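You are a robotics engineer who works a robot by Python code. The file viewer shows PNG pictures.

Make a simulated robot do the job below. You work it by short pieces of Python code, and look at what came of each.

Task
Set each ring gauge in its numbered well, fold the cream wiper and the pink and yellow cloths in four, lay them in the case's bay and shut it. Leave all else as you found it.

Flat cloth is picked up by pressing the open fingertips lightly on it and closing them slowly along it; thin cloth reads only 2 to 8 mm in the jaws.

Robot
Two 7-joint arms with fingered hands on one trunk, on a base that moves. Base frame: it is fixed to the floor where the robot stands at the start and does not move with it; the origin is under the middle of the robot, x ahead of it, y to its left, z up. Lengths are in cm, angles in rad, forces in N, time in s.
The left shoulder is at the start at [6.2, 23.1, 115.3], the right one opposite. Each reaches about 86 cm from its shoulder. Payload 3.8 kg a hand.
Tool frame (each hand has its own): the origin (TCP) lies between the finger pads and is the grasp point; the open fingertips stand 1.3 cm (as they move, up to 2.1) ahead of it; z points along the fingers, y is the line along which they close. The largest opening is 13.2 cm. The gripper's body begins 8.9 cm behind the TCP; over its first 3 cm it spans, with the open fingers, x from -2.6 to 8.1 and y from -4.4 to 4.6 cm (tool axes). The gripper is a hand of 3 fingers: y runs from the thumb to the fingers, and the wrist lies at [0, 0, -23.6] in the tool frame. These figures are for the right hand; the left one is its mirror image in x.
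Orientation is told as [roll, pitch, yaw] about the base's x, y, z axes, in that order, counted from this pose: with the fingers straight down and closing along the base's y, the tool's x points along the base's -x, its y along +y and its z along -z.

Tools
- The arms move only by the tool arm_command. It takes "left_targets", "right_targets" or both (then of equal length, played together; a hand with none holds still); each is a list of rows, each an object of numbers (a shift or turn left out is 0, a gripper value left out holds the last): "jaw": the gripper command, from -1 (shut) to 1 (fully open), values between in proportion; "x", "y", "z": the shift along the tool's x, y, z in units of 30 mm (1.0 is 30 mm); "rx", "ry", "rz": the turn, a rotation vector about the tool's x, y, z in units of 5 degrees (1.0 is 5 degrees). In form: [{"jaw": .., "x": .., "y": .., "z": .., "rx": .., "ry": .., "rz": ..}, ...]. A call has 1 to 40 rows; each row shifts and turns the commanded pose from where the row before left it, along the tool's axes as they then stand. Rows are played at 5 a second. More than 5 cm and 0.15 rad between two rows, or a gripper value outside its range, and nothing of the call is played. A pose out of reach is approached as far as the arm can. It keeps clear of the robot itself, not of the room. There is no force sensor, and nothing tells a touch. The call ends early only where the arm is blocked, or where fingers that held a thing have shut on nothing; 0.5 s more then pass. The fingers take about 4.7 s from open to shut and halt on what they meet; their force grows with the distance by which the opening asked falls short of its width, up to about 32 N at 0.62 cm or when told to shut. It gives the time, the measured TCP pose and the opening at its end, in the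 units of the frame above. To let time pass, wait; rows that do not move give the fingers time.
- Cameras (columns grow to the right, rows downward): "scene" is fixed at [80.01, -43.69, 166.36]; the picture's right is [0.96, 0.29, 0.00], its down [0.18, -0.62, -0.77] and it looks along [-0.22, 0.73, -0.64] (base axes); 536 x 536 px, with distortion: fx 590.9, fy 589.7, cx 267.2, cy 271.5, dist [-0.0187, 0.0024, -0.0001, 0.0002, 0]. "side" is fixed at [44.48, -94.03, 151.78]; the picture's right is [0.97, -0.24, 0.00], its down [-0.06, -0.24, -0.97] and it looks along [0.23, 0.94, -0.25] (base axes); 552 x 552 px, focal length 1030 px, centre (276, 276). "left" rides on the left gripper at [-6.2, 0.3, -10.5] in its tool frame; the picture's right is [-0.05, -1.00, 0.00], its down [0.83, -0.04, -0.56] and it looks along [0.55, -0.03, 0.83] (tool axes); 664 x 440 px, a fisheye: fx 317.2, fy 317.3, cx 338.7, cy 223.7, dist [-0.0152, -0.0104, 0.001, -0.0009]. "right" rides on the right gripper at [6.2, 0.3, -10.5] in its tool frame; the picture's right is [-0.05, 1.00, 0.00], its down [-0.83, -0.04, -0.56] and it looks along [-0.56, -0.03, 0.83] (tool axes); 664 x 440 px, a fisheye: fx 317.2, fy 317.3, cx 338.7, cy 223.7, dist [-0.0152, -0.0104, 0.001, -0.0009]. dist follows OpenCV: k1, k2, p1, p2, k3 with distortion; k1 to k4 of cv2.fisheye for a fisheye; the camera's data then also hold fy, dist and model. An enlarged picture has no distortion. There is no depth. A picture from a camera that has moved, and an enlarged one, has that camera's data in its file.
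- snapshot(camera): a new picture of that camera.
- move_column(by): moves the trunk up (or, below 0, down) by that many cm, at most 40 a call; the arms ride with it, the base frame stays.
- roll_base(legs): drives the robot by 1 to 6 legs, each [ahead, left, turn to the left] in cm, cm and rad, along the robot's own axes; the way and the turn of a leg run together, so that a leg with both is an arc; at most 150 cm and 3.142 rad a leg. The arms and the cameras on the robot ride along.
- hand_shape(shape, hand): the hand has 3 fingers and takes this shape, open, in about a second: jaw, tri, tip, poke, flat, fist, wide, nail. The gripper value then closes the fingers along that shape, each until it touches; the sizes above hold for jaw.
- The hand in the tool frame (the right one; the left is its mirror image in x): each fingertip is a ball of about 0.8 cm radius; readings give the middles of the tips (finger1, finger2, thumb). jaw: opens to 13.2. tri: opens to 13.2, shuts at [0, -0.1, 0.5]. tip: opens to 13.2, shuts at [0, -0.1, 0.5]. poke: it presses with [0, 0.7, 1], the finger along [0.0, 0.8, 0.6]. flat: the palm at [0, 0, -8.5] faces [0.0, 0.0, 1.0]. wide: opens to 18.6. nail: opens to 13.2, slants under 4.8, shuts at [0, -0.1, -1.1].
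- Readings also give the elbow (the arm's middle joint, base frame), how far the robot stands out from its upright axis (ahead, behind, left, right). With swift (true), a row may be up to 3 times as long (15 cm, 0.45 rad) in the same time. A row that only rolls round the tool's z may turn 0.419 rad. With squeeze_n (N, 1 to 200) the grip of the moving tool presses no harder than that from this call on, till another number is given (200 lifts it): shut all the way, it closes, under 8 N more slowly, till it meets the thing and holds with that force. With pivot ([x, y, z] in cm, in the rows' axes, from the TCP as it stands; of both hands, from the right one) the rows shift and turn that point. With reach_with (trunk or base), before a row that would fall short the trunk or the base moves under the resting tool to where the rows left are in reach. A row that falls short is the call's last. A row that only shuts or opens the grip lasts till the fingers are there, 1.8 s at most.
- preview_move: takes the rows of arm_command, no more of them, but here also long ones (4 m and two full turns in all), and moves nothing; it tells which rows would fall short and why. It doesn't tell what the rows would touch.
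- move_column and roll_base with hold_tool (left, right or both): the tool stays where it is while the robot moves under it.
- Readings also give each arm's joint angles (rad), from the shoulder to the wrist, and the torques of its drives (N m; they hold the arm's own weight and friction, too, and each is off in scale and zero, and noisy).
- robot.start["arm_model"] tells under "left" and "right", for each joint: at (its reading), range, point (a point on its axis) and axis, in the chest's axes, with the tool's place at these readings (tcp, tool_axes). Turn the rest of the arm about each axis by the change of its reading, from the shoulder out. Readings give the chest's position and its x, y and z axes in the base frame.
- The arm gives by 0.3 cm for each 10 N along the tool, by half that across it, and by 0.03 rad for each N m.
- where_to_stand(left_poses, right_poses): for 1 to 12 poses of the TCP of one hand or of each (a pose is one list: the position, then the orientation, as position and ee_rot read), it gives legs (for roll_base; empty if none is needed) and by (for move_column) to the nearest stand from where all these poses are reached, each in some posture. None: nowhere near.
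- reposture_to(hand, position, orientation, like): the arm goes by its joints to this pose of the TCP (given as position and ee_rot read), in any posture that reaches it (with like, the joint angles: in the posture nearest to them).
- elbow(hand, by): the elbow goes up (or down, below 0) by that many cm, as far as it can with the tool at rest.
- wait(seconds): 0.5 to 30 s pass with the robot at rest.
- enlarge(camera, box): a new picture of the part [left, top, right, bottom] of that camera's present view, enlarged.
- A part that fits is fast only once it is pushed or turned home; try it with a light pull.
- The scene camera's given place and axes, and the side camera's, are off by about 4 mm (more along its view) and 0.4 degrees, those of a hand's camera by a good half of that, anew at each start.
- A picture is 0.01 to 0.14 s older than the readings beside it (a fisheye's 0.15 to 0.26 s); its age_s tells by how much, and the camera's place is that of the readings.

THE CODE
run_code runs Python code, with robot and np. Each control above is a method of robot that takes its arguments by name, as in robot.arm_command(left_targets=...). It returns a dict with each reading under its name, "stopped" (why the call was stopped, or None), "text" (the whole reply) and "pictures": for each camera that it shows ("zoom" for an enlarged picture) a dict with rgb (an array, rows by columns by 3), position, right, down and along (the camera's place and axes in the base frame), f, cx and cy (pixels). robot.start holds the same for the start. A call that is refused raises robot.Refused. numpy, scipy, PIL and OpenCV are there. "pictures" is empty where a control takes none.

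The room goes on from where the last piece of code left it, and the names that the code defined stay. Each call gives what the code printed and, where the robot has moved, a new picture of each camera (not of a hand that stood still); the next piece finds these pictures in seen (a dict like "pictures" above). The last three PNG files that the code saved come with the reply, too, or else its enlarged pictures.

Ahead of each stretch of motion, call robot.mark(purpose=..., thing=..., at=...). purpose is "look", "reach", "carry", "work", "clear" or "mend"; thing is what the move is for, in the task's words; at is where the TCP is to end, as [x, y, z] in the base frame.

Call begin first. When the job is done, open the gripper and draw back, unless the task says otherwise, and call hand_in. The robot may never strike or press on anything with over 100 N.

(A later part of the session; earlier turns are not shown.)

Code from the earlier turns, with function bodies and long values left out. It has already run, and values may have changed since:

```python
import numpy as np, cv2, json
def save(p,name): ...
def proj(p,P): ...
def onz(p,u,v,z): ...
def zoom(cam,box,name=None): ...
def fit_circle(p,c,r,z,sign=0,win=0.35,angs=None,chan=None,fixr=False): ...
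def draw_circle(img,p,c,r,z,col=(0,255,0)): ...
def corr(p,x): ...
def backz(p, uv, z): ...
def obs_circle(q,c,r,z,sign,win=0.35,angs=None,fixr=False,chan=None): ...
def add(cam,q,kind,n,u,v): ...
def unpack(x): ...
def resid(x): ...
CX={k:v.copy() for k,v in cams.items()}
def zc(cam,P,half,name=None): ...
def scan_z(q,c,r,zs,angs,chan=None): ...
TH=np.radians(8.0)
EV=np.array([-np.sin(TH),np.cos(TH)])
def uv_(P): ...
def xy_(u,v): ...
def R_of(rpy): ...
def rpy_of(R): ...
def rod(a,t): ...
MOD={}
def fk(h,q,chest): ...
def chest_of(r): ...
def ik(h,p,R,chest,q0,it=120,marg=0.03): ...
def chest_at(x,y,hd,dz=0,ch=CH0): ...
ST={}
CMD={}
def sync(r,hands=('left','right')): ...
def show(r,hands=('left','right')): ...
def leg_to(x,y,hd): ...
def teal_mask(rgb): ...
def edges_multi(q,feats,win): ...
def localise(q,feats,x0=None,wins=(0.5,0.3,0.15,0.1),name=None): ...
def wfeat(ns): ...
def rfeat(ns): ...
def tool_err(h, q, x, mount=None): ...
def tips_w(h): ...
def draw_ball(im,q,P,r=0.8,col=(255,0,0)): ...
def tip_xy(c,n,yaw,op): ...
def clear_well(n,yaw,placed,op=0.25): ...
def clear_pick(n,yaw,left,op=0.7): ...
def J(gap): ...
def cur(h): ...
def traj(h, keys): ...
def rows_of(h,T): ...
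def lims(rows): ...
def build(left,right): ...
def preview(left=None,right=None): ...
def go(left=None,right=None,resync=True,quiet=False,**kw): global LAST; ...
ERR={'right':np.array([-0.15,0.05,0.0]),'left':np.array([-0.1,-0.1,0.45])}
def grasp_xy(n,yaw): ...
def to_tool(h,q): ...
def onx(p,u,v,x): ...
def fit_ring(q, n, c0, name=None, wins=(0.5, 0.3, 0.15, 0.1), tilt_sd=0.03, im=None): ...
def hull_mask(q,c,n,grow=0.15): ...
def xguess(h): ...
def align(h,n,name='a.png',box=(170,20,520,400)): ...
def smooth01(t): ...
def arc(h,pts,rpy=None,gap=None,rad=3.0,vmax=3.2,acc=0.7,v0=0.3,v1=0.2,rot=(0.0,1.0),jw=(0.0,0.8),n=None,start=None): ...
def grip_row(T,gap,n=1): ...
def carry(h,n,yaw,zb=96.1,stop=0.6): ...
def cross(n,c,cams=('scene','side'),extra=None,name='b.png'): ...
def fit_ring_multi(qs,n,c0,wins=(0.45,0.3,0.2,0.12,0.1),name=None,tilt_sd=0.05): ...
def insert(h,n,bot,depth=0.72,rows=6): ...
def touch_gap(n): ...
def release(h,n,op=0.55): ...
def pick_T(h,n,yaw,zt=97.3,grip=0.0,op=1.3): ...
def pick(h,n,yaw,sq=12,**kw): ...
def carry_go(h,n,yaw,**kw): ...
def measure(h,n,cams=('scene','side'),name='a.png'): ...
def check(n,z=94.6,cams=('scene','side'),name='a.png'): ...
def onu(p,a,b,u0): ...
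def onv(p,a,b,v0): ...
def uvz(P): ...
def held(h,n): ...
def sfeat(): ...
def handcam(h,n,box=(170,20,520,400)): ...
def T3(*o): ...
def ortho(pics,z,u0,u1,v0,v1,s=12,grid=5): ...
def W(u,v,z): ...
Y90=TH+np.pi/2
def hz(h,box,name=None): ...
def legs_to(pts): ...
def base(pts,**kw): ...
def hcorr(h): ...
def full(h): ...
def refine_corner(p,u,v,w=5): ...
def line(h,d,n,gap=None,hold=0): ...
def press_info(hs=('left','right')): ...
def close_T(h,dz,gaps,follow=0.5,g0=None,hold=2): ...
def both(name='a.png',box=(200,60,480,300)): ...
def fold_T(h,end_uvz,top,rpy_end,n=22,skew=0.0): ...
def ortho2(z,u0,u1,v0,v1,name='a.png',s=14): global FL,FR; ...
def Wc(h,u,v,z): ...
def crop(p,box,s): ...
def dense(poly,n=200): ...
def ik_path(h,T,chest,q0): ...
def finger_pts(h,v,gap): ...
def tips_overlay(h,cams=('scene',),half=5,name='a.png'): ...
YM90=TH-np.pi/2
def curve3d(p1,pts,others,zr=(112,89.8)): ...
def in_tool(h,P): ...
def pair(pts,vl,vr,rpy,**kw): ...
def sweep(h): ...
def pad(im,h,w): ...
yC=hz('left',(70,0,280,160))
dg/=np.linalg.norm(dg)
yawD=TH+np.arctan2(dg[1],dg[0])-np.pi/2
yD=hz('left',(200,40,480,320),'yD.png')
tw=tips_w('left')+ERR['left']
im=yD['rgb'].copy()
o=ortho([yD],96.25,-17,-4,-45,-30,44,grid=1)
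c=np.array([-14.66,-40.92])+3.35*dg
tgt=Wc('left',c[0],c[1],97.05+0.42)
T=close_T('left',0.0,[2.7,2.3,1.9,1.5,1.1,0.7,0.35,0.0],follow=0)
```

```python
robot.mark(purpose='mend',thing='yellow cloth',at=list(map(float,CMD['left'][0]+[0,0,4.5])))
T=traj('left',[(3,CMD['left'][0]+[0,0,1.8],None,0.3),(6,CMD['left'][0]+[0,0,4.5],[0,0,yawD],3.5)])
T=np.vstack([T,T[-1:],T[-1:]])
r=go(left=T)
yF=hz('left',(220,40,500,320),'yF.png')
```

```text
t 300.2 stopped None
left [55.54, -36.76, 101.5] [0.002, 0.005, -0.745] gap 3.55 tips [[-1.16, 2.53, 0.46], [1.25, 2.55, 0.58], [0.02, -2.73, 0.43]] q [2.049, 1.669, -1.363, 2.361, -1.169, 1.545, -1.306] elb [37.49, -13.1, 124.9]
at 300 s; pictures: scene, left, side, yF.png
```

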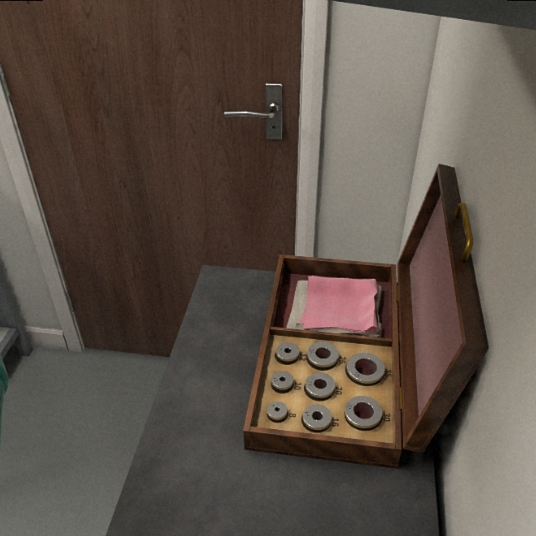

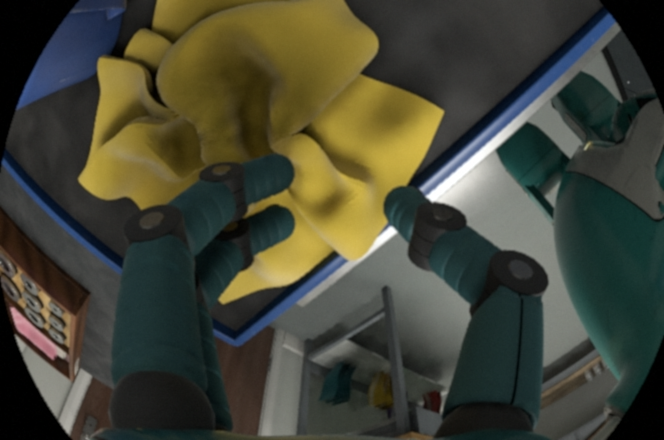

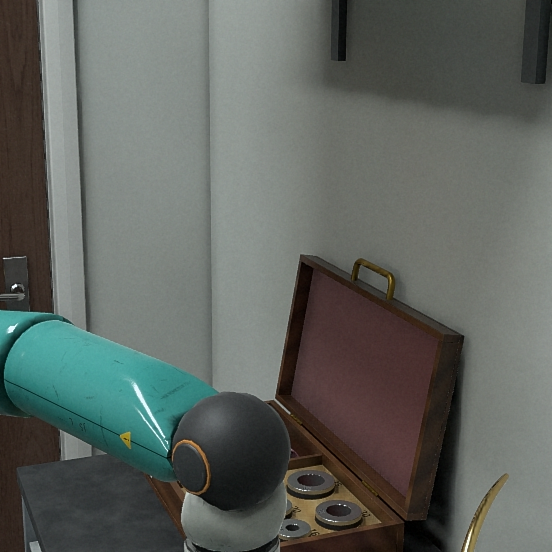

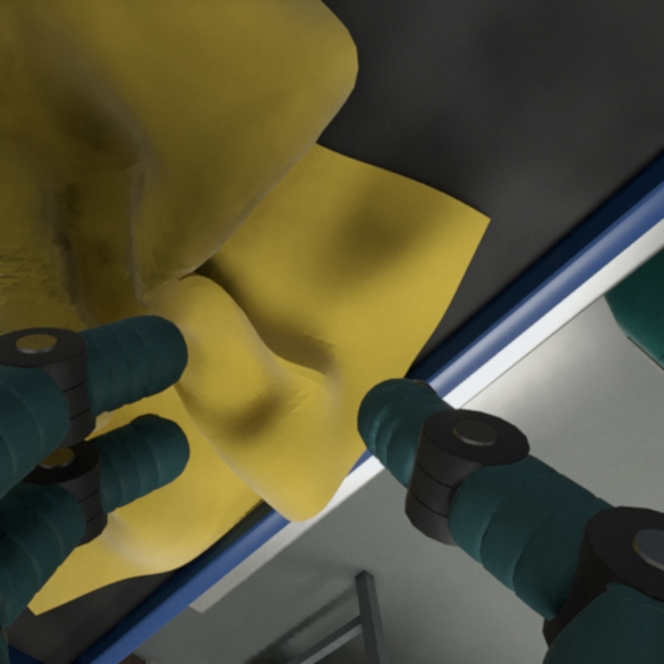

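```python
F0=full('left')
o1=ortho([F0],96.25,-20,0,-48,-26,30,grid=2); o2=ortho([F0],98.6,-20,0,-48,-26,30,grid=2)
save(np.hstack([o1,o2]),'o.png')
print([uvz(P+ERR['left']) for P in tips_w('left')])
z=hz('right',(400,340,560,440),'r.png')
```

```text
[array([ -9.35, -38.12, 101.46]), array([-10.86, -36.25, 101.35]), array([-14.17, -40.54, 101.48])]
at 300 s; pictures: o.png, r.png
```

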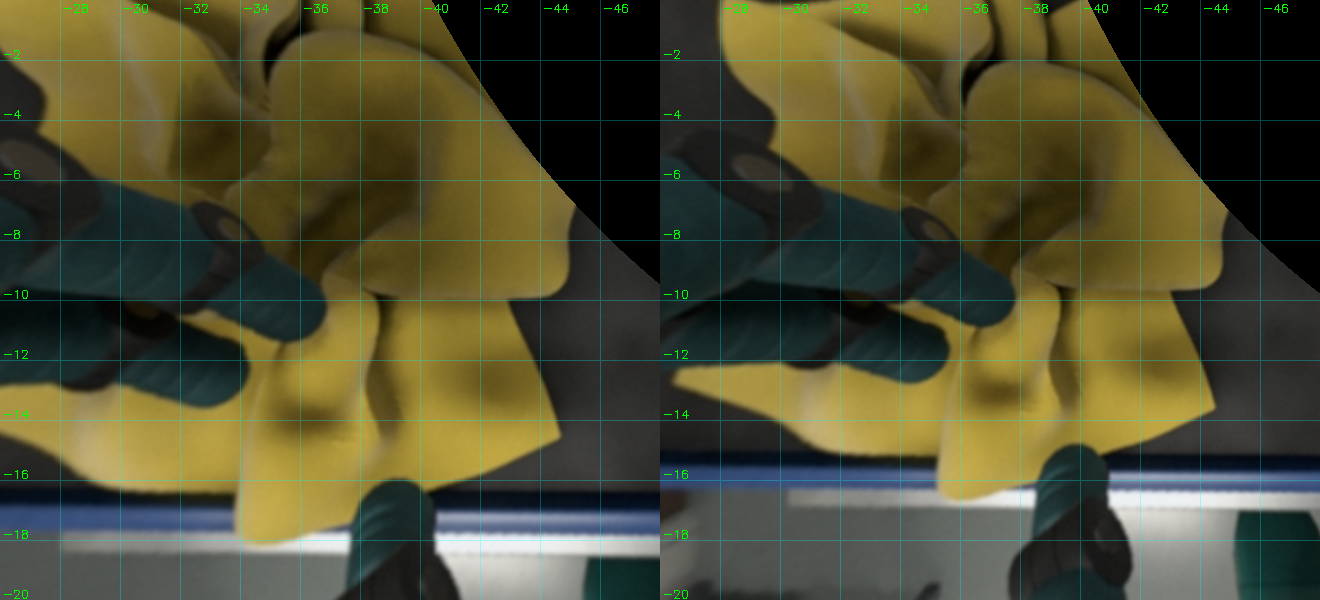

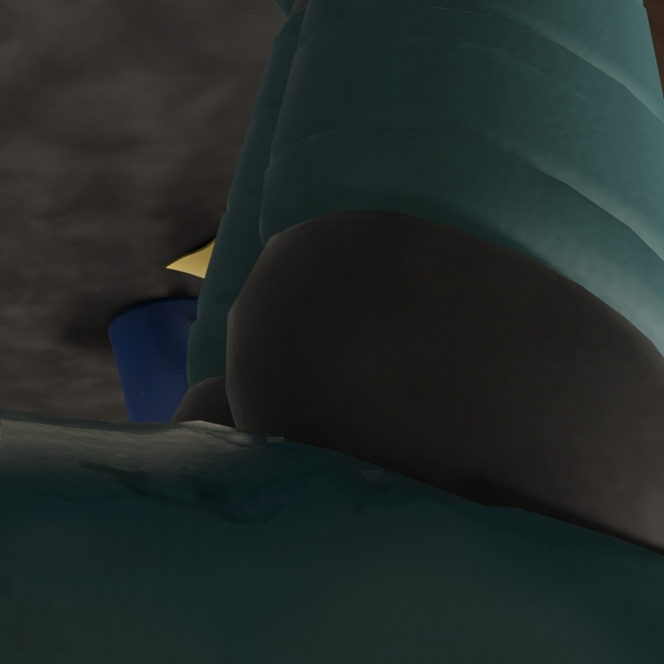

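```python
tgt=Wc('left',-13.4,-37.3,97.55+0.42)
robot.mark(purpose='reach',thing='yellow cloth',at=list(map(float,tgt)))
T1=arc('left',[tgt+[0,0,3.6],tgt],[0,0,TH],gap=4.4,rad=[1.5],rot=(0,0.7),jw=(0,0.5),n=13)
T2=np.tile(T1[-1],(8,1)); T2[:,6]=[J(g) for g in (3.7,3.0,2.3,1.6,0.9,0.3,0,0)]
r=go(left=np.vstack([T1,T2]),squeeze_n=25)
press_info(('left',))
yE=hz('left',(200,60,480,340),'yE.png')
```

```text
t 305.6 stopped None
left [54.0, -35.4, 97.56] [-0.002, 0.0, 0.138] gap 0.93 tips [[-1.17, 0.92, 0.39], [1.15, 0.85, 0.27], [-0.03, -0.6, 0.07]] q [2.028, 1.745, -1.492, 2.447, -1.272, 1.435, -0.452] elb [35.2, -12.29, 124.28]
left measured-commanded [0. 0. 0.] tips z [np.float64(97.59), np.float64(97.71), np.float64(97.91)] torques [4.76, 0.71, 5.26, -2.66, 0.07, -0.03, 0.0]
at 306 s; pictures: scene, left, side, yE.png
```

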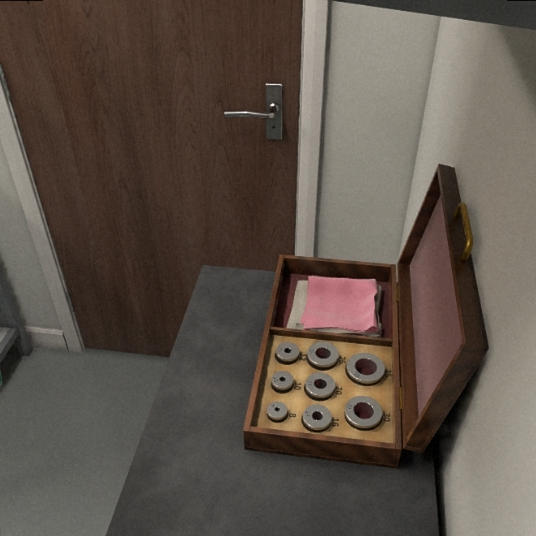

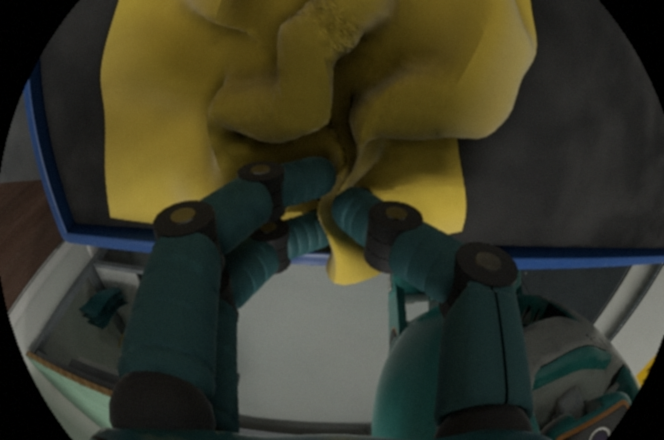

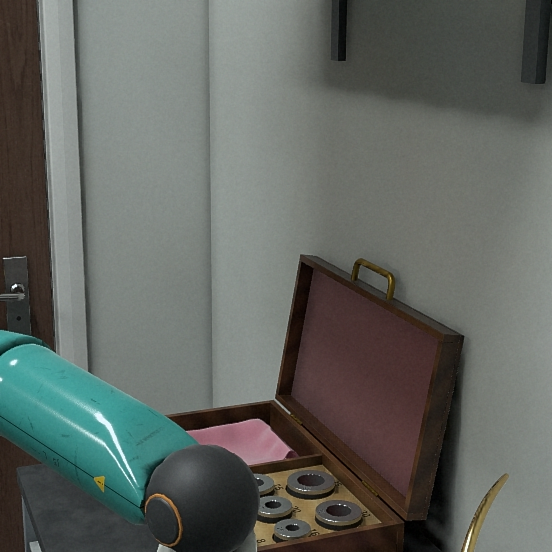

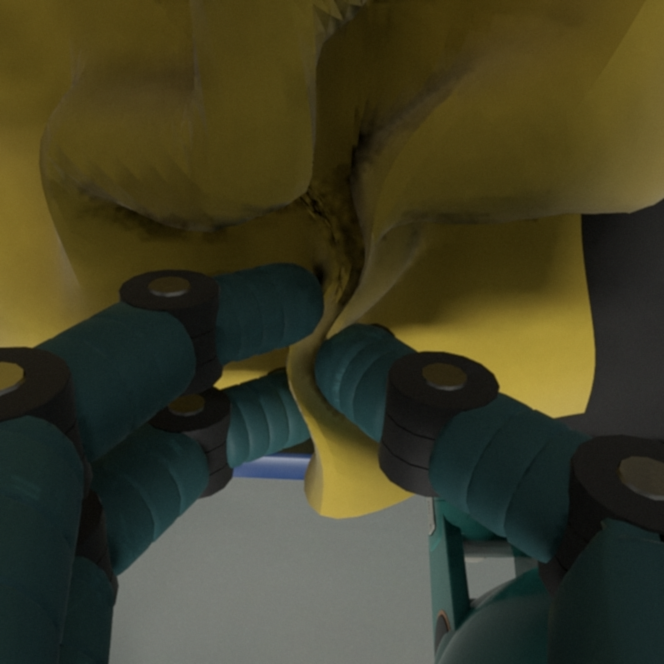

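```python
p=CMD['left'][0]
TL=arc('left',[Wc('left',-13.5,-39,110),Wc('left',-10,-52,128)],[0,0,TH+np.radians(80)],rad=[8],rot=(0.3,1.0),n=32)
TR=arc('right',[Wc('right',-10,-83,111),Wc('right',-10,-74,113)],[0,np.radians(60),YM90],gap=4.5,rad=[4],n=32,rot=(0,1))
print(preview(left=TL,right=TR))
```

```text
{'left_targets': (32, array([1.55, 0.09])), 'right_targets': (32, array([0.78, 0.12]))}
every row is in reach
left fingertips at the last pose, as now bent (base frame): [[58.5, -48.2, 127.2], [58.5, -50.6, 127.3], [59.9, -49.5, 127.5]]
right fingertips at the last pose, as now bent (base frame): [[67.8, -69.8, 113.8], [68.0, -71.0, 111.7], [57.3, -72.1, 112.8]]
None
at 306 s; pictures: scene, side
```

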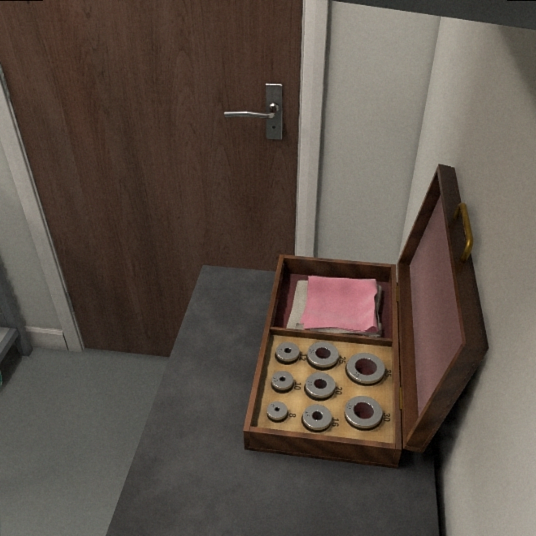

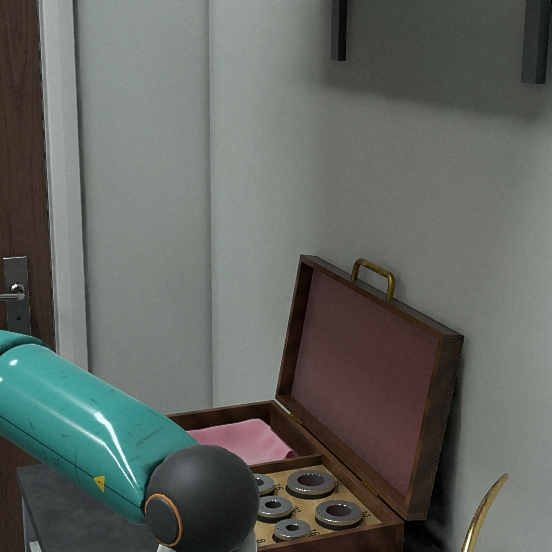

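```python
TL=arc('left',[Wc('left',-13.5,-39,110),Wc('left',-11,-48,128)],[0,0,TH+np.radians(80)],rad=[8],rot=(0.3,1.0),n=32)
TR=arc('right',[Wc('right',-11,-81,111),Wc('right',-11,-68,113)],[0,np.radians(60),YM90],gap=4.5,rad=[4],n=32,rot=(0,1))
def elb(h,T,step=4):
    q=np.array(ST[h+'_joint angles']); ch=chest_of(ST)
    for i,t in enumerate(T):
        q,err,pt=ik(h,t[:3],R_of(t[3:6]),ch,q,it=30)
        if i%step==step-1 or i==len(T)-1: print(h,i,np.round(q,2),round(err,2),'elb',uvz(pt[3]),'wr',uvz(pt[5]))
print([k for k in ST if 'right' in k])
try:
    elb('right',TR,8); elb('left',TL,8)
except Exception as e: print(repr(e))
print(MOD['right']['lo'],MOD['right']['hi'])
```

```text
['right_position', 'right_ee_rot', 'right_finger_gap', 'right_shape', 'right_fingertips', 'right_joint angles', 'right_joint torques', 'right_elbow', "right joints allow a turn about the tool's z of"]
right 7 [ 2.43  1.31 -1.6   2.07  2.24 -1.66 -0.85] 0.0 elb [ -20.82 -107.63  131.57] wr [ -7.75 -80.73 131.97]
right 15 [ 2.17  1.15 -1.34  1.75  2.51 -1.75 -0.03] 0.0 elb [ -15.53 -104.93  127.08] wr [  0.21 -80.03 132.24]
right 23 [ 1.4   1.03 -0.38  2.    2.23 -1.49  1.  ] 0.0 elb [ -15.27 -108.38  109.61] wr [ -4.12 -87.29 127.64]
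right 31 [ 1.19  1.   -0.17  2.27  1.93 -1.25  1.43] 0.0 elb [ -17.73 -109.7   104.78] wr [-10.9  -88.56 124.81]
left 7 [ 2.05  1.72 -1.29  2.38 -1.11  1.59 -0.43] 0.0 elb [-28.41 -11.94 125.06] wr [-13.54 -37.81 127.05]
left 15 [ 2.53  1.56 -1.49  2.14 -0.87  1.76 -0.13] 0.0 elb [-26.34 -15.61 130.86] wr [-12.9  -41.27 138.28]
left 23 [ 2.72  1.33 -1.53  1.82 -0.76  1.89  0.59] 0.03 elb [-24.23 -21.24 136.21] wr [-11.64 -45.88 147.55]
left 31 [ 2.79  1.23 -1.56  1.67 -0.73  1.94  0.97] 0.04 elb [-23.96 -23.96 138.33] wr [-11.12 -47.71 151.19]
[-1.15 -0.4  -2.57  0.03 -2.86 -2.01 -3.  ] [2.97 2.57 2.57 2.51 2.86 2.01 3.  ]
at 306 s; pictures: none, as the robot has not moved
```

```python
TL=arc('left',[Wc('left',-13.5,-39,110),Wc('left',-11,-48,127)],[0,0,TH+np.radians(80)],rad=[8],rot=(0.3,1.0),n=32)
robot.mark(purpose='work',thing='yellow cloth',at=list(map(float,TL[-1,:3])))
H=lambda T,k:np.vstack([T]+[T[-1:]]*k)
r=go(left=H(TL,4),right=H(TR,4))
gL=full('left'); gR=full('right')
```

```text
t 312.9 stopped None
left [57.8, -45.62, 126.59] [-0.002, 0.0, 1.533] gap 0.74 tips [[-1.21, 0.67, 0.3], [1.16, 0.67, 0.3], [0.0, -0.53, 0.13]] q [2.693, 1.246, -1.44, 1.703, -0.759, 1.96, 1.026] elb [42.99, -23.19, 136.89]
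right [60.91, -65.94, 112.98] [-0.005, 1.042, -1.433] gap 4.55 tips [[1.21, 3.04, 0.54], [-1.22, 2.96, 0.52], [0.01, -3.23, 0.39]] q [2.098, 1.588, -1.431, 2.302, 2.62, -0.628, 0.78] elb [52.69, -113.9, 125.4]
at 313 s; pictures: scene, right, left, side
```

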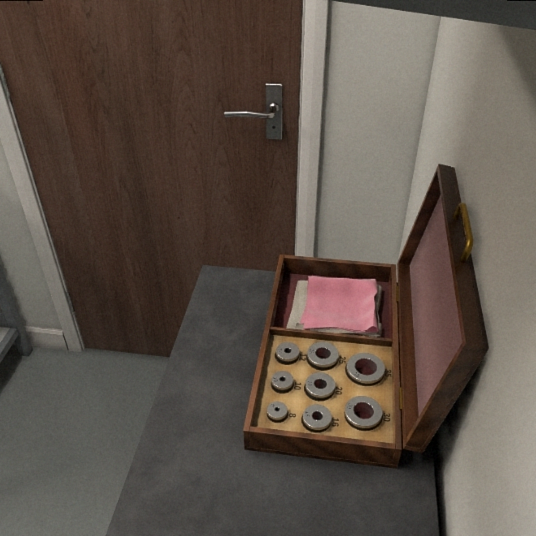

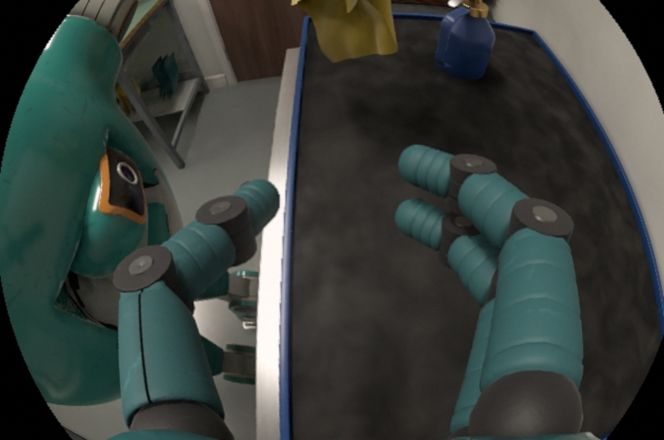

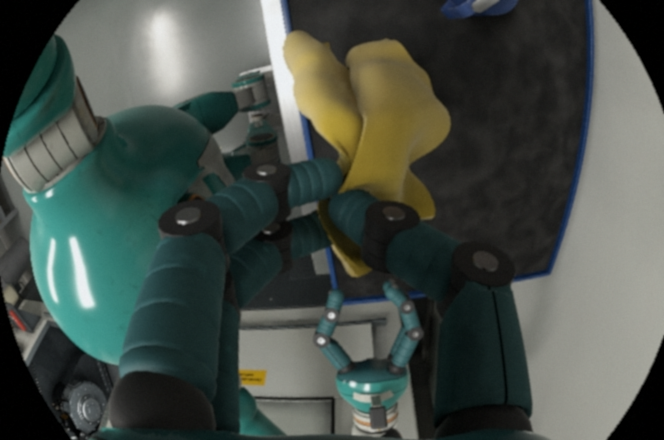

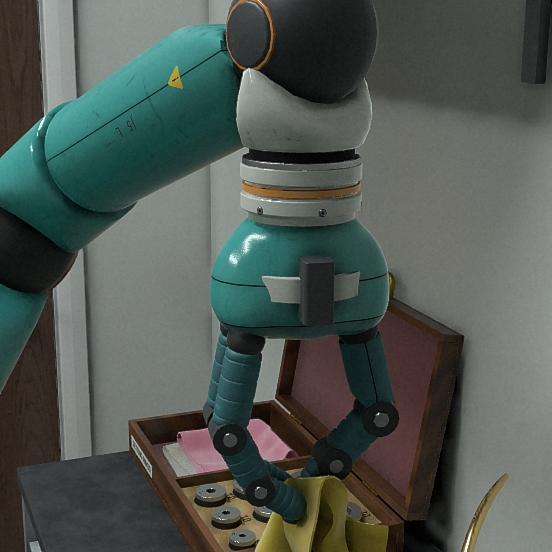

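```python
z1=hz('right',(220,0,480,40)); z2=hz('left',(260,20,480,290))
save(np.hstack([z1['rgb'],z2['rgb']]),'two.png')
z3=corr(zoom('side',(230,430,420,552),'s.png'),CX['side'])
```

```text
at 313 s; pictures: two.png, s.png
```

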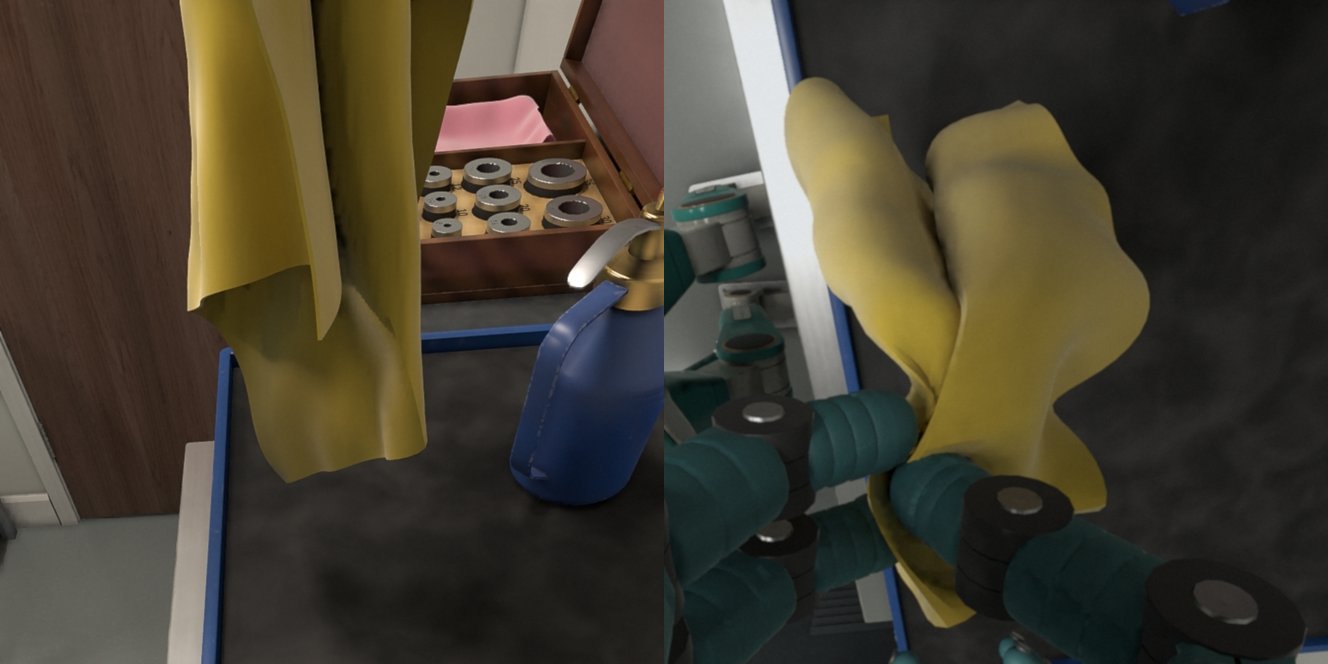

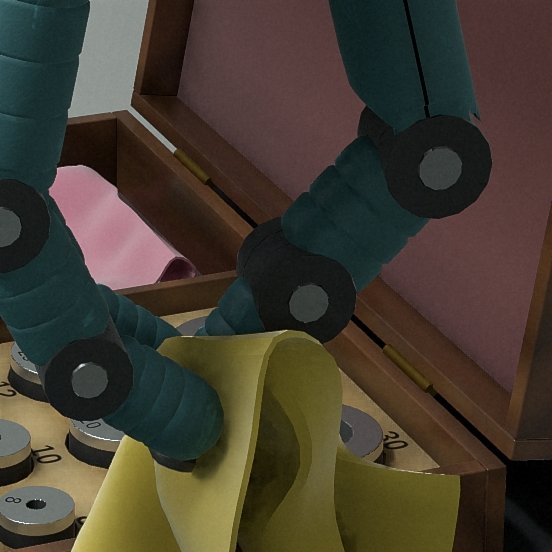

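```python
z1=hz('right',(140,0,560,8))
z3=corr(zoom('side',(70,544,552,552)),CX['side'])
save(np.hstack([z1['rgb'],pad(z3['rgb'],664,664)]),'two.png')
```

```text
at 313 s; pictures: two.png
```

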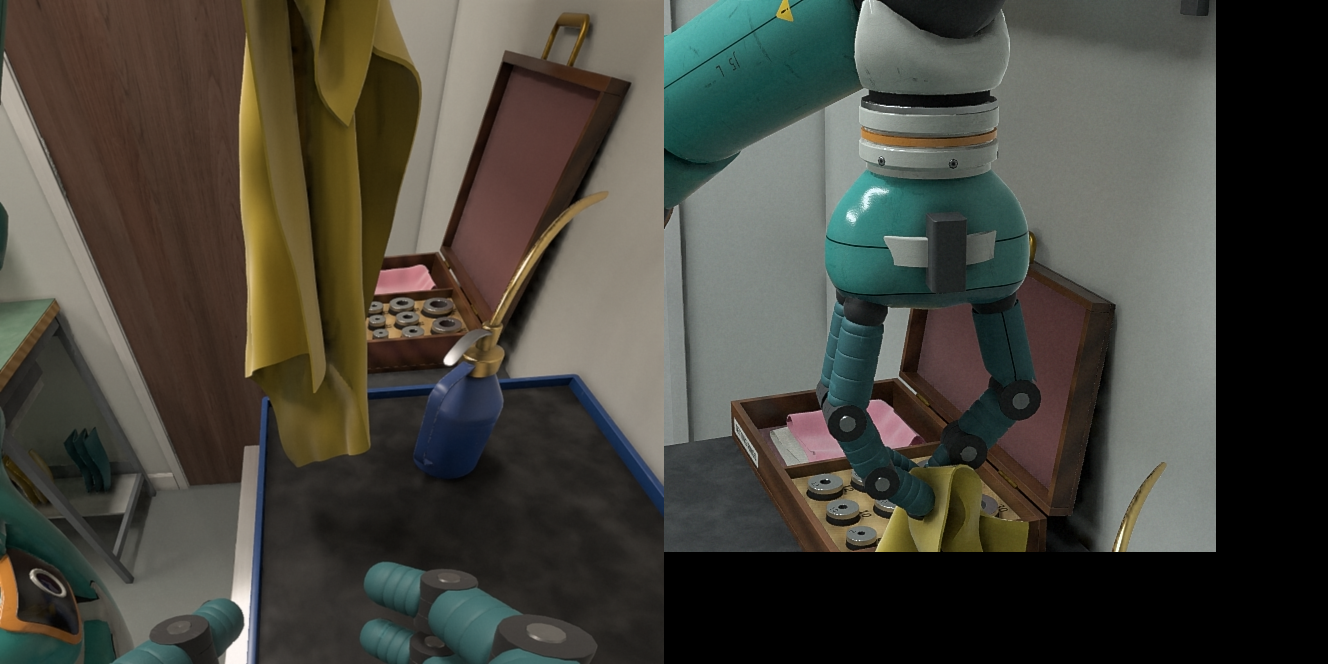

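```python
print('cam',uvz(z1['position']))
for px in [(315,392),(348,126),(247,377),(297,467),(369,450)]:
    print(px,[np.round(uvz(onv(z1,*px,v)),1) for v in (-53,-51,-49,-47,-45)])
zs=corr(zoom('side',(230,430,420,552)),CX['side'])
print('edge top',T3((zs,290,333),(z2,948-664,627)))
z4=hz('right',(290,0,390,2),'z4.png')
```

```text
cam [-10.52 -73.93 123.26]
(315, 392) [array([ -9.9, -53. , 113.1]), array([ -9.8, -51. , 112.2]), array([ -9.7, -49. , 111.2]), array([ -9.7, -47. , 110.2]), array([ -9.6, -45. , 109.3])]
(348, 126) [array([ -8.6, -53. , 121.1]), array([ -8.4, -51. , 120.9]), array([ -8.3, -49. , 120.7]), array([ -8.1, -47. , 120.5]), array([ -7.9, -45. , 120.3])]
(247, 377) [array([-13.6, -53. , 114.1]), array([-13.9, -51. , 113.2]), array([-14.2, -49. , 112.3]), array([-14.5, -47. , 111.4]), array([-14.8, -45. , 110.5])]
(297, 467) [array([-11.2, -53. , 108.6]), array([-11.3, -51. , 107.2]), array([-11.3, -49. , 105.8]), array([-11.4, -47. , 104.4]), array([-11.5, -45. , 103. ])]
(369, 450) [array([ -6.3, -53. , 109.5]), array([ -5.9, -51. , 108.2]), array([ -5.5, -49. , 106.9]), array([ -5.1, -47. , 105.6]), array([ -4.6, -45. , 104.3])]
edge top (array([-10.57, -50.1 , 128.77]), [0.06, 0.06])
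at 313 s; pictures: z4.png
```

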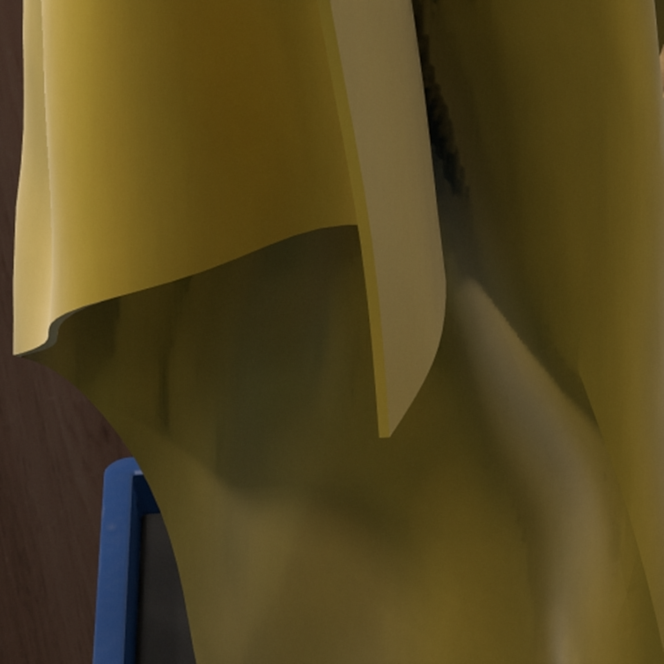

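```python
robot.mark(purpose='reach',thing='yellow cloth',at=list(map(float,Wc('right',-9.8,-48.5,113.5))))
TR=arc('right',[Wc('right',-9.9,-57.5,115.5)],[0,np.radians(75),YM90],gap=3.4,vmax=2.0)
r=go(right=H(TR,2))
z5=hz('right',(190,0,490,200),'z5.png')
```

```text
t 315.2 stopped None
right [60.5, -55.29, 115.57] [0.004, 1.316, -1.431] gap 3.44 tips [[1.32, 2.37, 0.5], [-1.16, 2.48, 0.45], [0.01, -2.62, 0.33]] q [1.916, 1.274, -1.267, 2.274, 2.438, -0.257, 0.942] elb [60.4, -107.69, 122.11]
at 315 s; pictures: scene, right, side, z5.png
```

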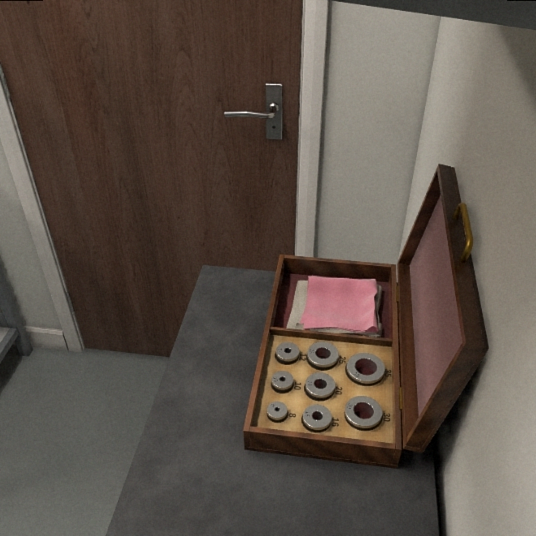

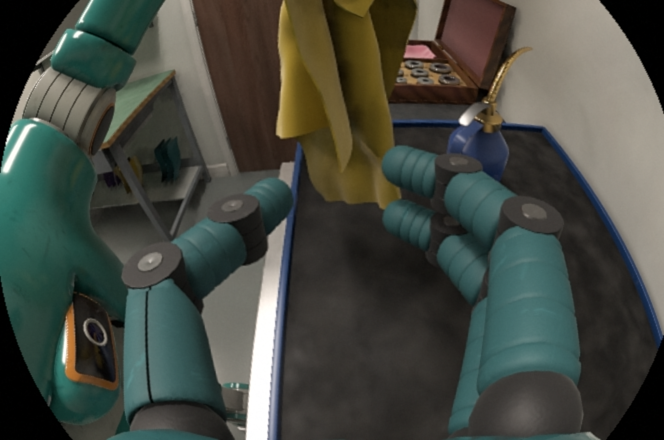

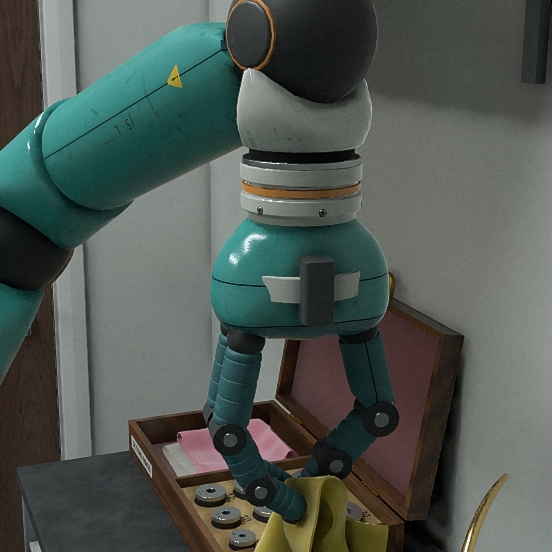

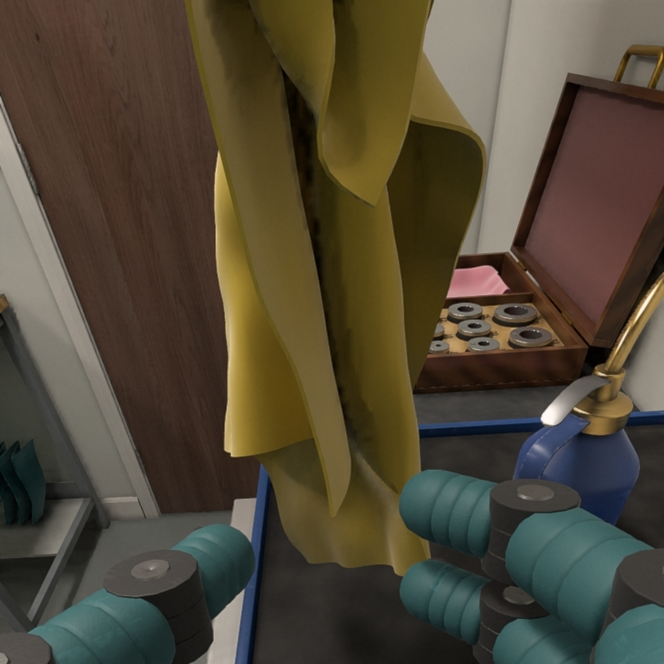

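```python
print('A',T3((z4,385,437),(z5,333,517)))
print('D',T3((z1,348,126),(z5,374,206)))
print('fold',T3((z4,14,354),(z5,225,451)))
z6=hz('right',(290,70,400,180),'z6.png')
print(uvz(z6['position']))
```

```text
A (array([ -9.8 , -52.46, 112.82]), [0.1, 0.1])
D (array([ -8.37, -50.48, 120.83]), [0.03, 0.03])
fold (array([-15.22, -42.91, 109.6 ]), [0.04, 0.04])
[ -9.51 -65.9  123.86]
at 315 s; pictures: z6.png
```

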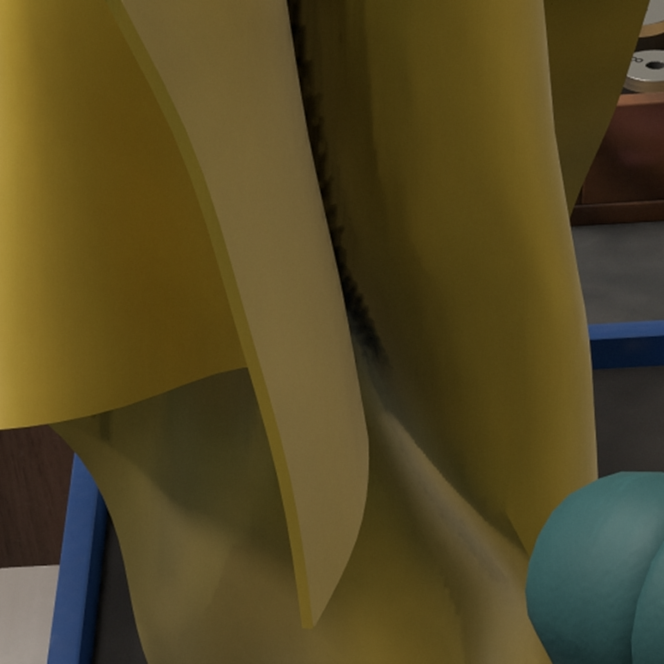

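```python
tgt=W(-9.95,-50.75,114.6)-ERR['right']
robot.mark(purpose='reach',thing='yellow cloth',at=list(map(float,tgt)))
T1=arc('right',[tgt],None,gap=3.0,vmax=1.3)
T2=np.tile(T1[-1],(7,1)); T2[:,6]=[J(g) for g in (2.3,1.6,0.9,0.3,0,0,0)]
r=go(right=np.vstack([T1,T2]),squeeze_n=25)
z5=hz('right',(220,50,460,290),'z5.png')
```

```text
t 319.5 stopped None
right [59.54, -48.64, 114.63] [0.0, 1.318, -1.433] gap 0.48 tips [[1.29, 0.72, 0.3], [-1.15, 0.5, 0.3], [-0.03, -0.29, 0.0]] q [2.136, 1.066, -1.508, 2.204, 2.349, -0.058, 1.068] elb [63.09, -100.8, 125.71]
at 320 s; pictures: scene, right, side, z5.png
```

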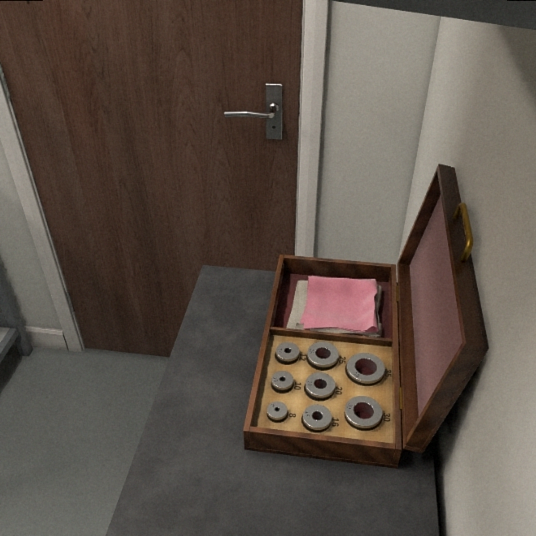

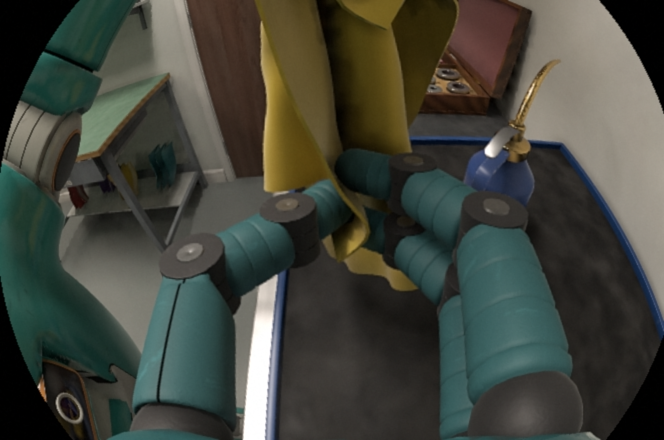

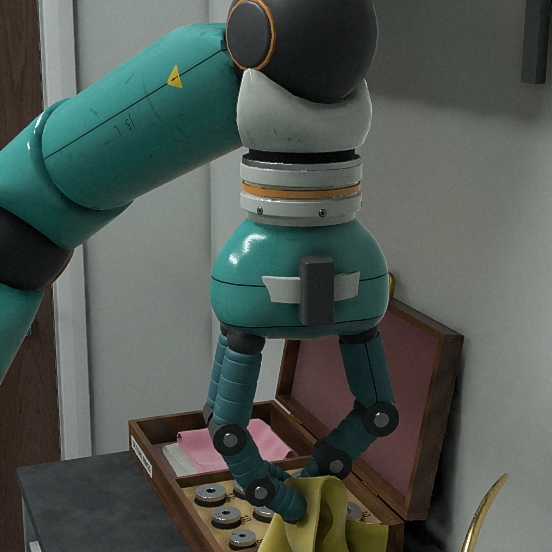

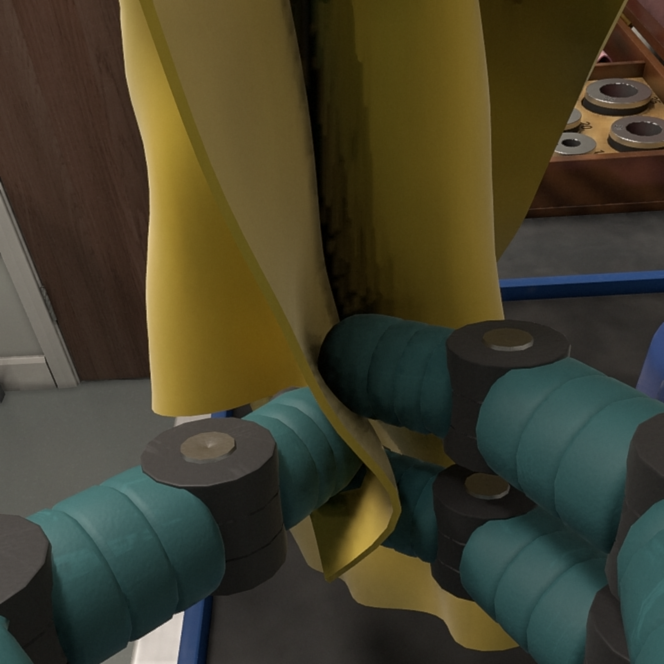

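```python
R1=arc('right',[Wc('right',-10.5,-59,116.5),Wc('right',-11,-60.5,126.5)],[0,np.radians(45),YM90],rad=[5],n=14,v1=0.5)
L1=arc('left',[Wc('left',-11,-50,120)],[0,0,Y90],n=14)
L1[-2:,6]=[J(0.5),J(1.3)]
R2=arc('right',[Wc('right',-11,-68,130)],[0,np.radians(12),YM90],start=R1[-1],n=22)
La=np.tile(L1[-1],(4,1)); La[:,6]=[J(g) for g in (2.0,2.7,3.3,3.4)]; La[:,2]+=[0,0.1,0.3,0.5]; La[:,:2]+=np.outer([0,0.1,0.4,0.9],EV)
L2=arc('left',[Wc('left',-11,-46.5,119),Wc('left',-11,-50,109)],[0,np.radians(72),Y90],start=La[-1],rad=[4],n=18,v0=0.6)
TL=np.vstack([L1,La,L2]); TR=np.vstack([R1,R2])
print(len(TL),len(TR),np.round(np.linalg.norm(TL[:18,:3]-TR[:18,:3],axis=1),1))
elb('left',TL,6); elb('right',TR,9)
preview(left=TL,right=TR)
```

```text
36 36 [12.3 12.  11.7 11.4 11.2 11.  10.8 10.7 10.7 11.  11.6 12.1 12.6 12.9 13.  13.2 13.7 14.3]
left 5 [ 2.69  1.26 -1.51  1.81 -0.76  1.85  1.11] 0.02 elb [-22.81 -23.02 136.73] wr [-11.17 -48.59 146.98]
left 11 [ 2.62  1.26 -1.48  1.9  -0.8   1.77  1.26] 0.01 elb [-21.7  -22.8  135.59] wr [-11.12 -49.61 143.57]
left 17 [ 2.63  1.28 -1.49  1.9  -0.8   1.78  1.25] 0.01 elb [-22.1  -22.25 135.45] wr [-11.12 -48.82 143.71]
left 23 [ 2.34  1.56 -1.3   2.06 -0.78  1.55  1.14] 0.0 elb [-25.32 -15.13 129.09] wr [-11.11 -39.55 138.91]
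left 29 [ 1.82  1.89 -1.23  2.26 -0.46  0.94  0.57] 0.0 elb [-33.48 -10.14 123.91] wr [-11.11 -29.97 124.94]
left 35 [ 1.52  1.92 -1.27  2.29 -0.01  0.79 -0.05] 0.0 elb [-34.3   -9.72 122.94] wr [-11.11 -27.24 115.89]
right 8 [ 1.86  1.04 -0.66  2.05  2.04 -1.12  1.58] 0.0 elb [ -12.98 -104.62  120.58] wr [-10.69 -79.   135.84]
right 17 [ 2.06  0.94 -0.63  1.82  2.11 -1.47  1.61] 0.0 elb [ -12.17 -100.42  125.51] wr [-10.9  -77.27 144.41]
right 26 [ 2.42  1.01 -1.    1.61  2.32 -1.68  1.45] 0.0 elb [-16.6  -99.7  133.89] wr [-10.9  -75.51 150.54]
right 35 [ 2.64  0.98 -1.27  1.49  2.4  -1.82  1.34] 0.02 elb [-19.45 -97.5  138.2 ] wr [-10.91 -73.02 153.1 ]
{'left_targets': (36, array([1.2, 0.1])), 'right_targets': (36, array([2.08, 0.06]))}
every row is in reach
left fingertips at the last pose, as now bent (base frame): [[57.4, -47.7, 107.3], [57.6, -48.4, 109.6], [58.6, -47.7, 108.5]]
right fingertips at the last pose, as now bent (base frame): [[61.3, -64.4, 130.0], [61.5, -66.8, 129.5], [60.5, -65.8, 130.0]]
at 320 s; pictures: scene, side
```

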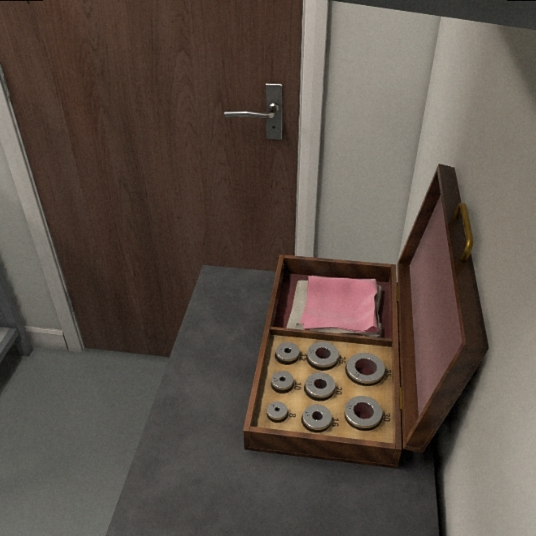

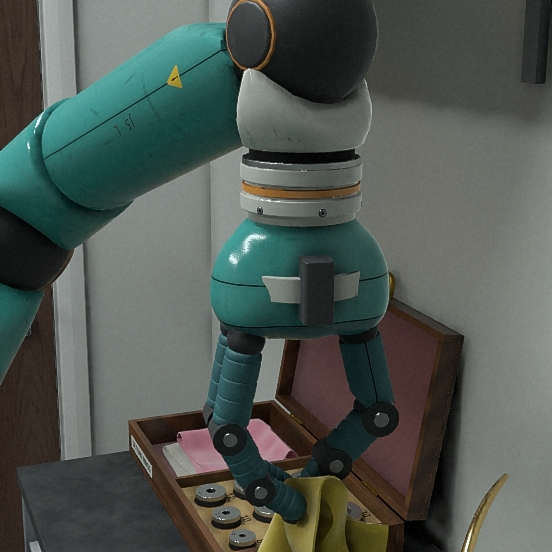

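```python
robot.mark(purpose='work',thing='yellow cloth',at=list(map(float,TR[-1,:3])))
r=go(left=H(TL,4),right=H(TR,4))
k1=hz('left',(160,0,520,330)); k2=hz('right',(180,0,500,300))
save(np.hstack([k1['rgb'],k2['rgb']]),'two.png')
```

```text
t 327.7 stopped None
left [58.08, -47.68, 108.49] [-0.002, 1.258, 1.712] gap 3.29 tips [[-1.17, 2.48, 0.52], [1.21, 2.47, 0.63], [0.01, -2.66, 0.4]] q [1.977, 1.922, -1.749, 2.292, -0.037, 0.785, -0.066] elb [29.5, -11.3, 123.09]
right [60.88, -65.78, 130.0] [0.003, 0.209, -1.428] gap 0.26 tips [[1.21, 0.73, 0.36], [-1.23, 0.29, 0.2], [0.04, -0.27, -0.02]] q [2.669, 0.983, -1.321, 1.491, 2.423, -1.798, 1.309] elb [55.9, -96.3, 138.81]
at 328 s; pictures: scene, right, left, side, two.png
```

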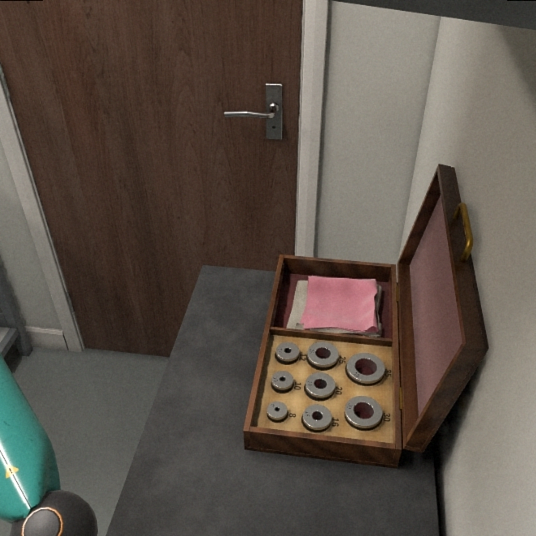

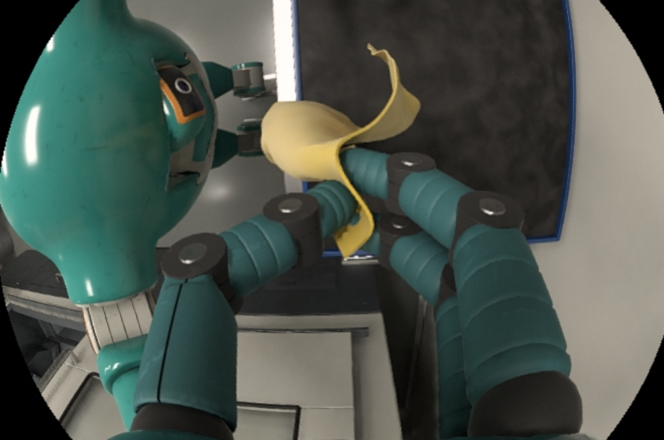

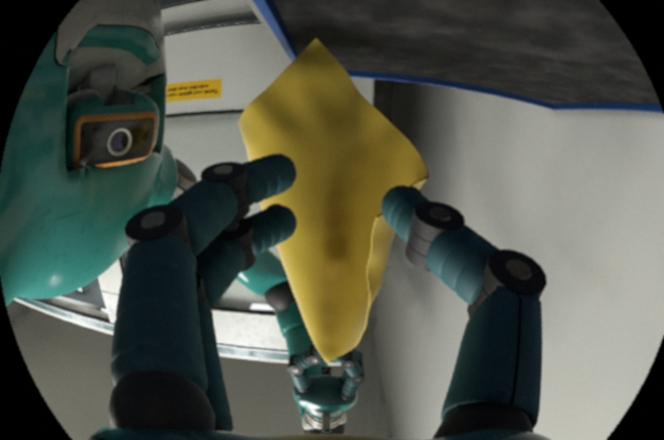

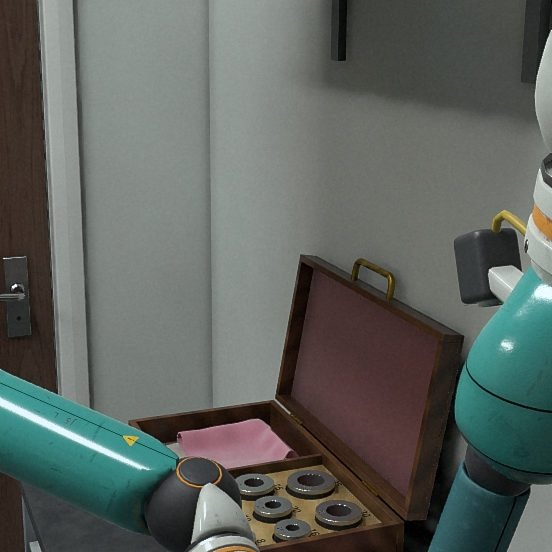

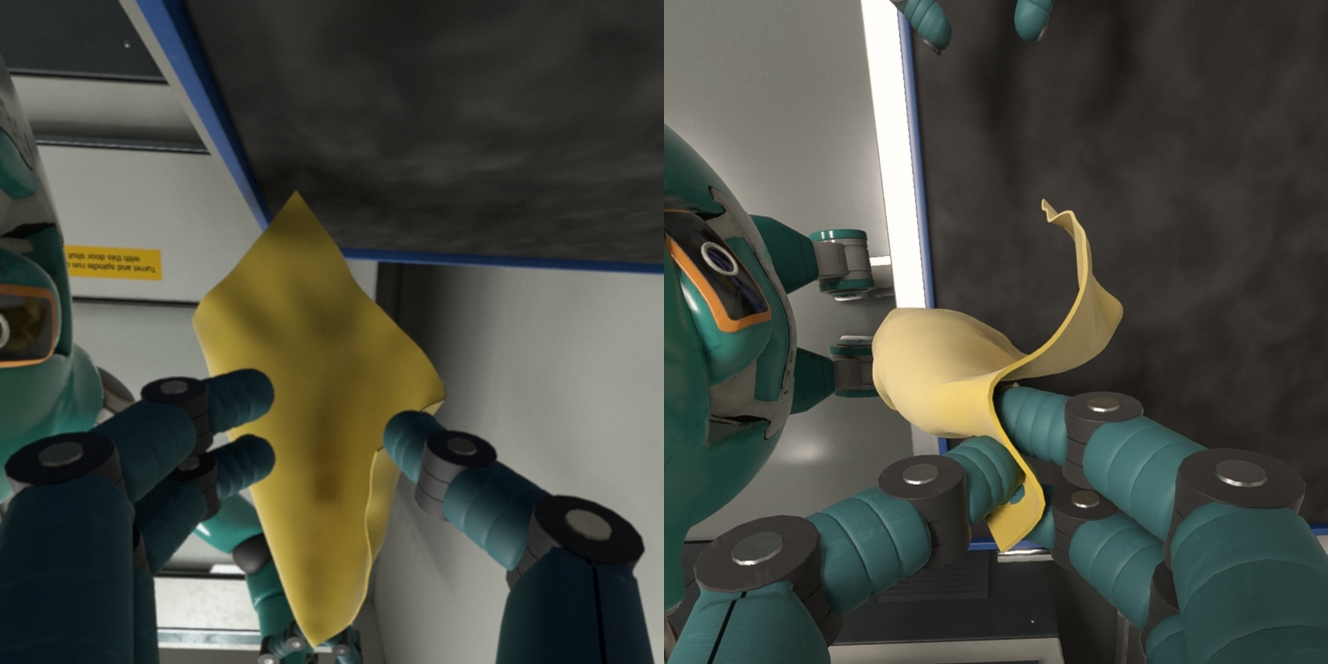

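```python
k3=hz('left',(330,150,460,300)); k4=hz('right',(330,25,440,140))
save(np.hstack([k3['rgb'],k4['rgb']]),'two.png')
```

```text
at 330 s; pictures: two.png
```

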